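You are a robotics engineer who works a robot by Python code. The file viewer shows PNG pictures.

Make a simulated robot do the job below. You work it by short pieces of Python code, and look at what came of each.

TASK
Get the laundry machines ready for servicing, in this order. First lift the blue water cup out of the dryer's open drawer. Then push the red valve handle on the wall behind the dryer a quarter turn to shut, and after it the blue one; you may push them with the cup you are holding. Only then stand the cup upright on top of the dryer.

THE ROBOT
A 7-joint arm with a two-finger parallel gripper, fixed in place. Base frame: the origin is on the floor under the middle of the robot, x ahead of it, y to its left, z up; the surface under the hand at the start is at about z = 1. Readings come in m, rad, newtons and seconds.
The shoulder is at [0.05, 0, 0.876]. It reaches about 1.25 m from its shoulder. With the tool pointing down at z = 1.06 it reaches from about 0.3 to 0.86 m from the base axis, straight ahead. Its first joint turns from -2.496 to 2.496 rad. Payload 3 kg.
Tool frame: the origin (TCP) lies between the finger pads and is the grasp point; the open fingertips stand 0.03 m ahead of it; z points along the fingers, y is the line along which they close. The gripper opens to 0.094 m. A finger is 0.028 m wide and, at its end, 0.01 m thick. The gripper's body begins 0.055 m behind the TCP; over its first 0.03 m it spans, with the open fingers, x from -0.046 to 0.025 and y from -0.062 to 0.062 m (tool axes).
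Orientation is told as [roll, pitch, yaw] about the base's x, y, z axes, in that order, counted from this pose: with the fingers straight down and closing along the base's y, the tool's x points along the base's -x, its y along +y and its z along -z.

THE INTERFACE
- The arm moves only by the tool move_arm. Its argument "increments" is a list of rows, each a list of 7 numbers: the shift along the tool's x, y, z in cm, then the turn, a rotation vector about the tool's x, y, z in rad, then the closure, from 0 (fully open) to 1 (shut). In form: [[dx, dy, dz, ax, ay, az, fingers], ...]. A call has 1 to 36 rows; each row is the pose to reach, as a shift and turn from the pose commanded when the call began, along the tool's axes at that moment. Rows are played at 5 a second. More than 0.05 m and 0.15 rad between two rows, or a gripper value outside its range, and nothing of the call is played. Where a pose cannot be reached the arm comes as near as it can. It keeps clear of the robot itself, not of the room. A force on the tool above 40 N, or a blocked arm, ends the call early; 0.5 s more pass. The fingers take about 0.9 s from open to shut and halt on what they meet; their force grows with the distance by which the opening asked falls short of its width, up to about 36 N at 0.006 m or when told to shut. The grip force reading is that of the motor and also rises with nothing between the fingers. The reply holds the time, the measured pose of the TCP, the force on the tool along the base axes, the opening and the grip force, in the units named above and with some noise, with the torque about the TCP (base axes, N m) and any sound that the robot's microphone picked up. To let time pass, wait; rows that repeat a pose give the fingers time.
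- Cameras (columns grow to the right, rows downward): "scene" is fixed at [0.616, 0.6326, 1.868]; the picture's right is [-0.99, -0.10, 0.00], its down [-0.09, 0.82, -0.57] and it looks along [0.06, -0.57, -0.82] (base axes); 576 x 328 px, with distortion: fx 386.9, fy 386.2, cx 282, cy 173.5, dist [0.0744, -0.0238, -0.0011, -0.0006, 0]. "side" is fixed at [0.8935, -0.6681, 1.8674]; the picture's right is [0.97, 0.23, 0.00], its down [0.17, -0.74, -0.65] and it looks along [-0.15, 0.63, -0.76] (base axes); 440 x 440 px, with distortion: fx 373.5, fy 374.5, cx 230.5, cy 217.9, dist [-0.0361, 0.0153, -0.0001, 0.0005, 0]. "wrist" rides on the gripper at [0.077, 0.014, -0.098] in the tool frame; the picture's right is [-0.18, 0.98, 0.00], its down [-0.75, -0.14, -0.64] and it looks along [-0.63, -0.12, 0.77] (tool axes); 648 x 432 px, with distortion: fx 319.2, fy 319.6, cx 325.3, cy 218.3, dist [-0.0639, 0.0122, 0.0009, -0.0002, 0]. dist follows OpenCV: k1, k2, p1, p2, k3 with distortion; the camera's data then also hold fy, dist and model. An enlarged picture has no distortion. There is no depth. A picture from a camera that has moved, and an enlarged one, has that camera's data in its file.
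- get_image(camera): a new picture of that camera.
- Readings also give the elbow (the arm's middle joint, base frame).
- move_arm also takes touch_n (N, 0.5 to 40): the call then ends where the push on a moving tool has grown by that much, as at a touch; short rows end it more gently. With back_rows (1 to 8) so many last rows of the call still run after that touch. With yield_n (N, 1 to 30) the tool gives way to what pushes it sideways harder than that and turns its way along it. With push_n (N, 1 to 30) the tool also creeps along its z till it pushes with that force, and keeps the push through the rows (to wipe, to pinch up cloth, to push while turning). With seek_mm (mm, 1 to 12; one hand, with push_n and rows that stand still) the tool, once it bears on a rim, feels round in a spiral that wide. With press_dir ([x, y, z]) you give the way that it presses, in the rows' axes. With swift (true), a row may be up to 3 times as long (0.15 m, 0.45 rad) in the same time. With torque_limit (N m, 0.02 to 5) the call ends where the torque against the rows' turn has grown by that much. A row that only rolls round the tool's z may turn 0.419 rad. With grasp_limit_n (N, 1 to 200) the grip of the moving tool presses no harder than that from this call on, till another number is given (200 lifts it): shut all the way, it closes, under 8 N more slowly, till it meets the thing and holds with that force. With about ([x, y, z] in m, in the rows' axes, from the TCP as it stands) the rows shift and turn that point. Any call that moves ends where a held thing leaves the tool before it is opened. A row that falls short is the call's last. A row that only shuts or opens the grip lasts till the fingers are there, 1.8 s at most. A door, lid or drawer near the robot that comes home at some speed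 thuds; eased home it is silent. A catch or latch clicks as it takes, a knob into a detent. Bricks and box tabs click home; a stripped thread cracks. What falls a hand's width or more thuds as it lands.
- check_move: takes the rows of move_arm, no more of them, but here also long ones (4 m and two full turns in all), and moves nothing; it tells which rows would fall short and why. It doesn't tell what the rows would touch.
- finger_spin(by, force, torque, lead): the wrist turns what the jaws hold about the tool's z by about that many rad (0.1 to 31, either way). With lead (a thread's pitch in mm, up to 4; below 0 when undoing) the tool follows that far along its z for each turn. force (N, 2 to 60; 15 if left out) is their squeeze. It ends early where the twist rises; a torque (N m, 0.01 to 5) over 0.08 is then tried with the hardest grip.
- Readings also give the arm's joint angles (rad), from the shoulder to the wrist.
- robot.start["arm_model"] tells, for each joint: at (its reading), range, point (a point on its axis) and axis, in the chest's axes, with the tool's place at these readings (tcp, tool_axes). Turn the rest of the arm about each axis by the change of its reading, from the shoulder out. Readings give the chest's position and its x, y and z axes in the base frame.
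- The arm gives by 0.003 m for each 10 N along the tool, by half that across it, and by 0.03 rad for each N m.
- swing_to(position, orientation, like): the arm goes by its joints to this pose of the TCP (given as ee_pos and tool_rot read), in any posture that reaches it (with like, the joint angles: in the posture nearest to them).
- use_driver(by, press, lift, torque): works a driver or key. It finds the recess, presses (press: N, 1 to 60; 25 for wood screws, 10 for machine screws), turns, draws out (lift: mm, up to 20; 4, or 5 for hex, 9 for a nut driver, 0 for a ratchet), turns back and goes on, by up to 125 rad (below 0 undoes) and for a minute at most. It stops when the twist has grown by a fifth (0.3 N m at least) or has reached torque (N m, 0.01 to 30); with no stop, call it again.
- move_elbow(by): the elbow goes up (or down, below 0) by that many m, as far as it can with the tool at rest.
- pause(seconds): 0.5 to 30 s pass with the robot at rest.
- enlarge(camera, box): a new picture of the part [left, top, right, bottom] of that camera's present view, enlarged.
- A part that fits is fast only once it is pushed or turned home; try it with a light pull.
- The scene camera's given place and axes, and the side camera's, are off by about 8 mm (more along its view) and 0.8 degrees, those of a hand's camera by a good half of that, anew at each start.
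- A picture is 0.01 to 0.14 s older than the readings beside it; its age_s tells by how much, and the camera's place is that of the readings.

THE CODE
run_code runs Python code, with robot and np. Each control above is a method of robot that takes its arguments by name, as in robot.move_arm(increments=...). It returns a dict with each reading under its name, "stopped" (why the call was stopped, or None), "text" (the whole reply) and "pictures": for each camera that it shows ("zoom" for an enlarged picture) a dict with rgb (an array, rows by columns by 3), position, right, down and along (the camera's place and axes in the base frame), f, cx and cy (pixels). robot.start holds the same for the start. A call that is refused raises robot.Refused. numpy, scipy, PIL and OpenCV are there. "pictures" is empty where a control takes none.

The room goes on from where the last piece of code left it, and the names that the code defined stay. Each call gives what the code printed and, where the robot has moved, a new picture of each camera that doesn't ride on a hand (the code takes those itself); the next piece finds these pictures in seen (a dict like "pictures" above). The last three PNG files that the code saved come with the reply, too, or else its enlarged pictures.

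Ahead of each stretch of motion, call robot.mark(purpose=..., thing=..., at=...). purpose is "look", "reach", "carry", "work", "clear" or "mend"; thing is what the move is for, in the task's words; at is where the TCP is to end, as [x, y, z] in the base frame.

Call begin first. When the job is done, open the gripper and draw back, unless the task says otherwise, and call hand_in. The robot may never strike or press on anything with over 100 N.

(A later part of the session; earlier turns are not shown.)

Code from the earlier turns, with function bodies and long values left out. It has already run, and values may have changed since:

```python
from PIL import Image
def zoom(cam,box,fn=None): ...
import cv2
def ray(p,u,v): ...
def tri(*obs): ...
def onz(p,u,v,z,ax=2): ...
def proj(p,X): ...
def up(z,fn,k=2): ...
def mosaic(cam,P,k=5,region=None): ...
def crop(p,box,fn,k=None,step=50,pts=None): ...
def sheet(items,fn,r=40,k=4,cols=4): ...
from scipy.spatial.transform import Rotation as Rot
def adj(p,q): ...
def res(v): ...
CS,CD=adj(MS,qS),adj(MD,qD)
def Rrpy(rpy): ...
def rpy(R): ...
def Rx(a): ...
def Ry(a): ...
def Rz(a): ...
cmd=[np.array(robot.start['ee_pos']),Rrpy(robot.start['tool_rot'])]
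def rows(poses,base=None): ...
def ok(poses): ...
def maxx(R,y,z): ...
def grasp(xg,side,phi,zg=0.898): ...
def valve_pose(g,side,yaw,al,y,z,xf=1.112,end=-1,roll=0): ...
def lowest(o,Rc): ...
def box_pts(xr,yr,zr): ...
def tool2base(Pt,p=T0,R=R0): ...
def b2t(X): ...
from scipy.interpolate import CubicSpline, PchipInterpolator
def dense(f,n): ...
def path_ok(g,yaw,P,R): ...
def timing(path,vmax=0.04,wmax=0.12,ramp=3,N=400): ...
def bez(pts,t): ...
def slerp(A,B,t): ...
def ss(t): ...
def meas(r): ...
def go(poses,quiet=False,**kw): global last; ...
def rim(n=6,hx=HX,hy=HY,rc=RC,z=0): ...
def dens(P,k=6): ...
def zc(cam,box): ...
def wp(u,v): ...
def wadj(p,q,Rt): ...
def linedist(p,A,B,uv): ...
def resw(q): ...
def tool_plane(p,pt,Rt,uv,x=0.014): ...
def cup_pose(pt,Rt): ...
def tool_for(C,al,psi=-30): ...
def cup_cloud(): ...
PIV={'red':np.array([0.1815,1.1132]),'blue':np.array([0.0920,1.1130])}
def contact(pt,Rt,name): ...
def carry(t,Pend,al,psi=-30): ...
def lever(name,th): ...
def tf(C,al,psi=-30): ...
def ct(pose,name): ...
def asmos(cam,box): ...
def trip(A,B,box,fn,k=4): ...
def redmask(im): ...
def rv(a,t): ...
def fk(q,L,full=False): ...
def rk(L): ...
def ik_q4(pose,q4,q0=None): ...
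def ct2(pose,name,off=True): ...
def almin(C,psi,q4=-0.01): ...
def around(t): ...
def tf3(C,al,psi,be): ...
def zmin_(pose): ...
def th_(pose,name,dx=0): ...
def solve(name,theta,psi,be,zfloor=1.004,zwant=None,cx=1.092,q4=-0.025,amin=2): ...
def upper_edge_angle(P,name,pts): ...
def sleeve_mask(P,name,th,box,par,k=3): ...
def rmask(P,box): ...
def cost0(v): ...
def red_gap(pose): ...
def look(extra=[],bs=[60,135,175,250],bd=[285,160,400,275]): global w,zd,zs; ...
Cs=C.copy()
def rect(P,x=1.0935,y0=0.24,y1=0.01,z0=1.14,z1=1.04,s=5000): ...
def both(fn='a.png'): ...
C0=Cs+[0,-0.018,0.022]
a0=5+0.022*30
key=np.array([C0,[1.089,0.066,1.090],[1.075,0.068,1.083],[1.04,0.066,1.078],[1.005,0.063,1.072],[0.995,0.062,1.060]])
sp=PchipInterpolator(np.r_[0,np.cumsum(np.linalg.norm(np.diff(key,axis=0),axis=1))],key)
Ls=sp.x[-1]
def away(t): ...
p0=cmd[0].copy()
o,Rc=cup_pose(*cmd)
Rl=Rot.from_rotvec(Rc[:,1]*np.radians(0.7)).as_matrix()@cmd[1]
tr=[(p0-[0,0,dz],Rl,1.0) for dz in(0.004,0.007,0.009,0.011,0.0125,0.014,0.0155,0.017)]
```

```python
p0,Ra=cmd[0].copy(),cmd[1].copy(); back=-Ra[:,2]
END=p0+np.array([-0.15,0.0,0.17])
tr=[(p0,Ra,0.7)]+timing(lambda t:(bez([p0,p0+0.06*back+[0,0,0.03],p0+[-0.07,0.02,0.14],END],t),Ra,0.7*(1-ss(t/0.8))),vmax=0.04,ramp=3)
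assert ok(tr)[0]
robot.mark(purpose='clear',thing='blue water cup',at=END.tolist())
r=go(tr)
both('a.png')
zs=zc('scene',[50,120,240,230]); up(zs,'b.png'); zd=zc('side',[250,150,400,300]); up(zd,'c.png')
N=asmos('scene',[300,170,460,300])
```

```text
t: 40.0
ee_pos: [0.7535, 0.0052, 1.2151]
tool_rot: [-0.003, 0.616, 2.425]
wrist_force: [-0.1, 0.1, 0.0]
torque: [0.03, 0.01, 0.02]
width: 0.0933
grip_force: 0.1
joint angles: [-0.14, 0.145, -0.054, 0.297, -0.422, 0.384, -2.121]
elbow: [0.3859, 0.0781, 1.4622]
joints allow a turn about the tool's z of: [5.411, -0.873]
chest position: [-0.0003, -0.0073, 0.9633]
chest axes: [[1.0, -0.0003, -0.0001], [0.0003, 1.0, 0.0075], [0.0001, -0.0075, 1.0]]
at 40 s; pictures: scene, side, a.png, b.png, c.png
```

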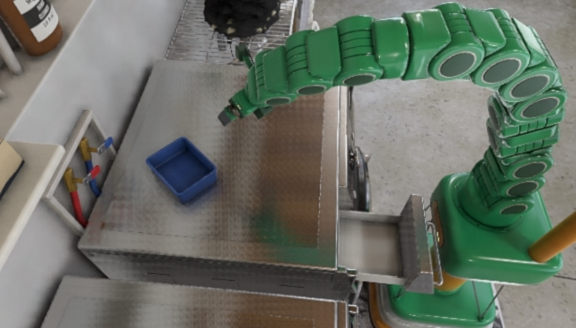

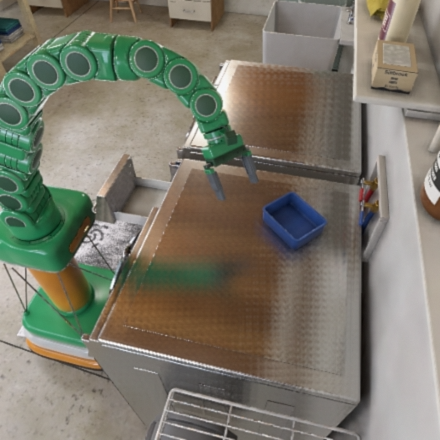

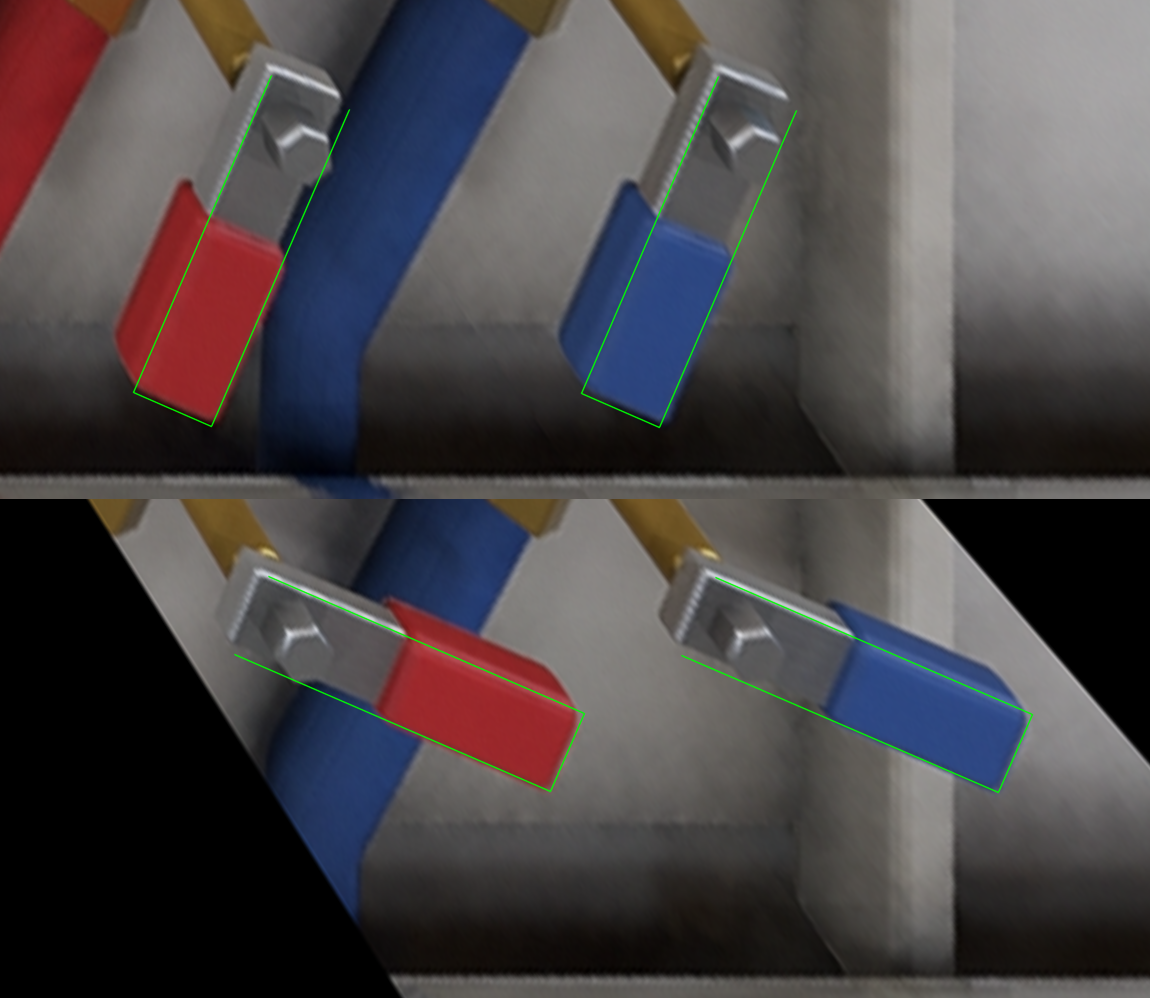

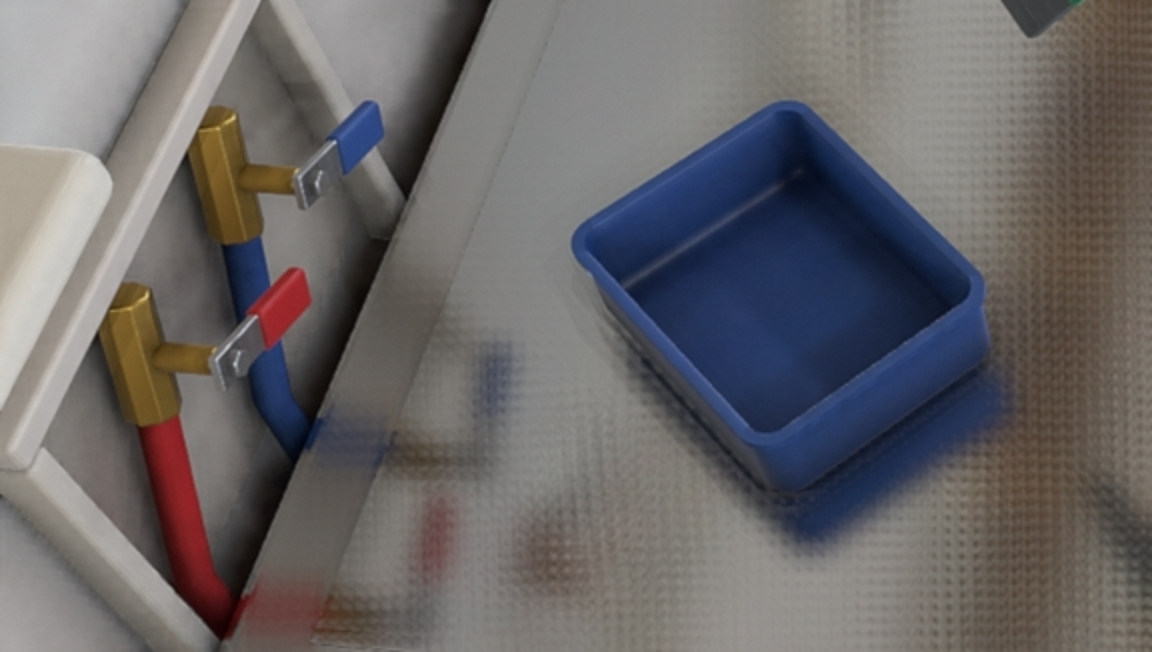

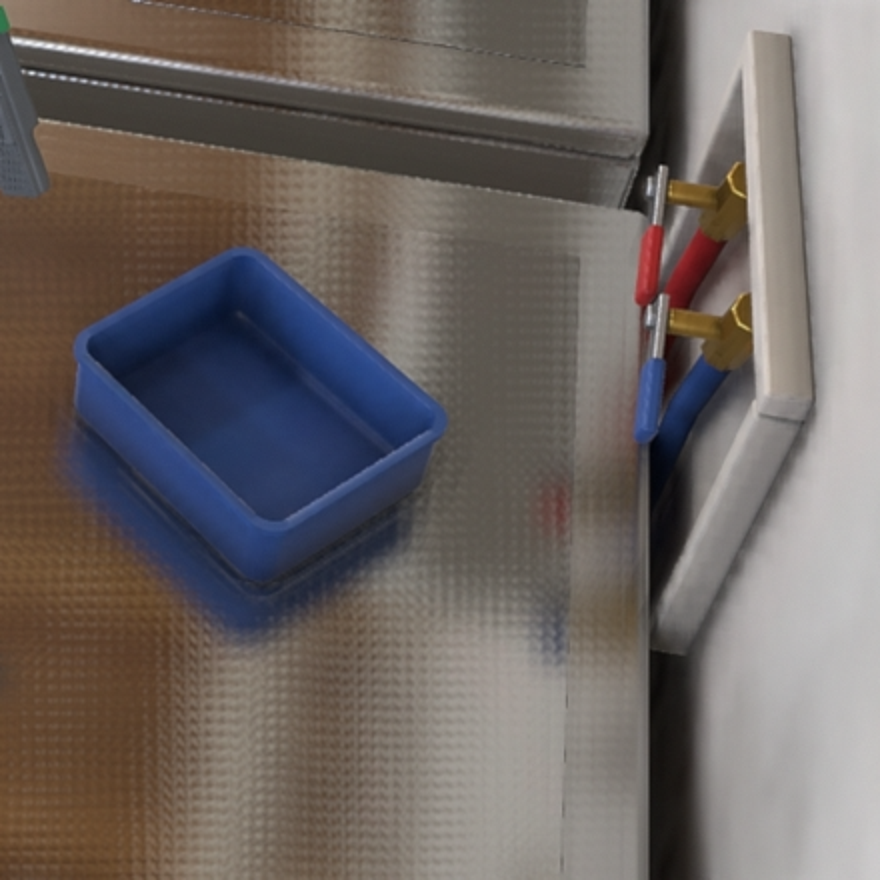

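Request:
hand_in()

```text
Handed in.
```

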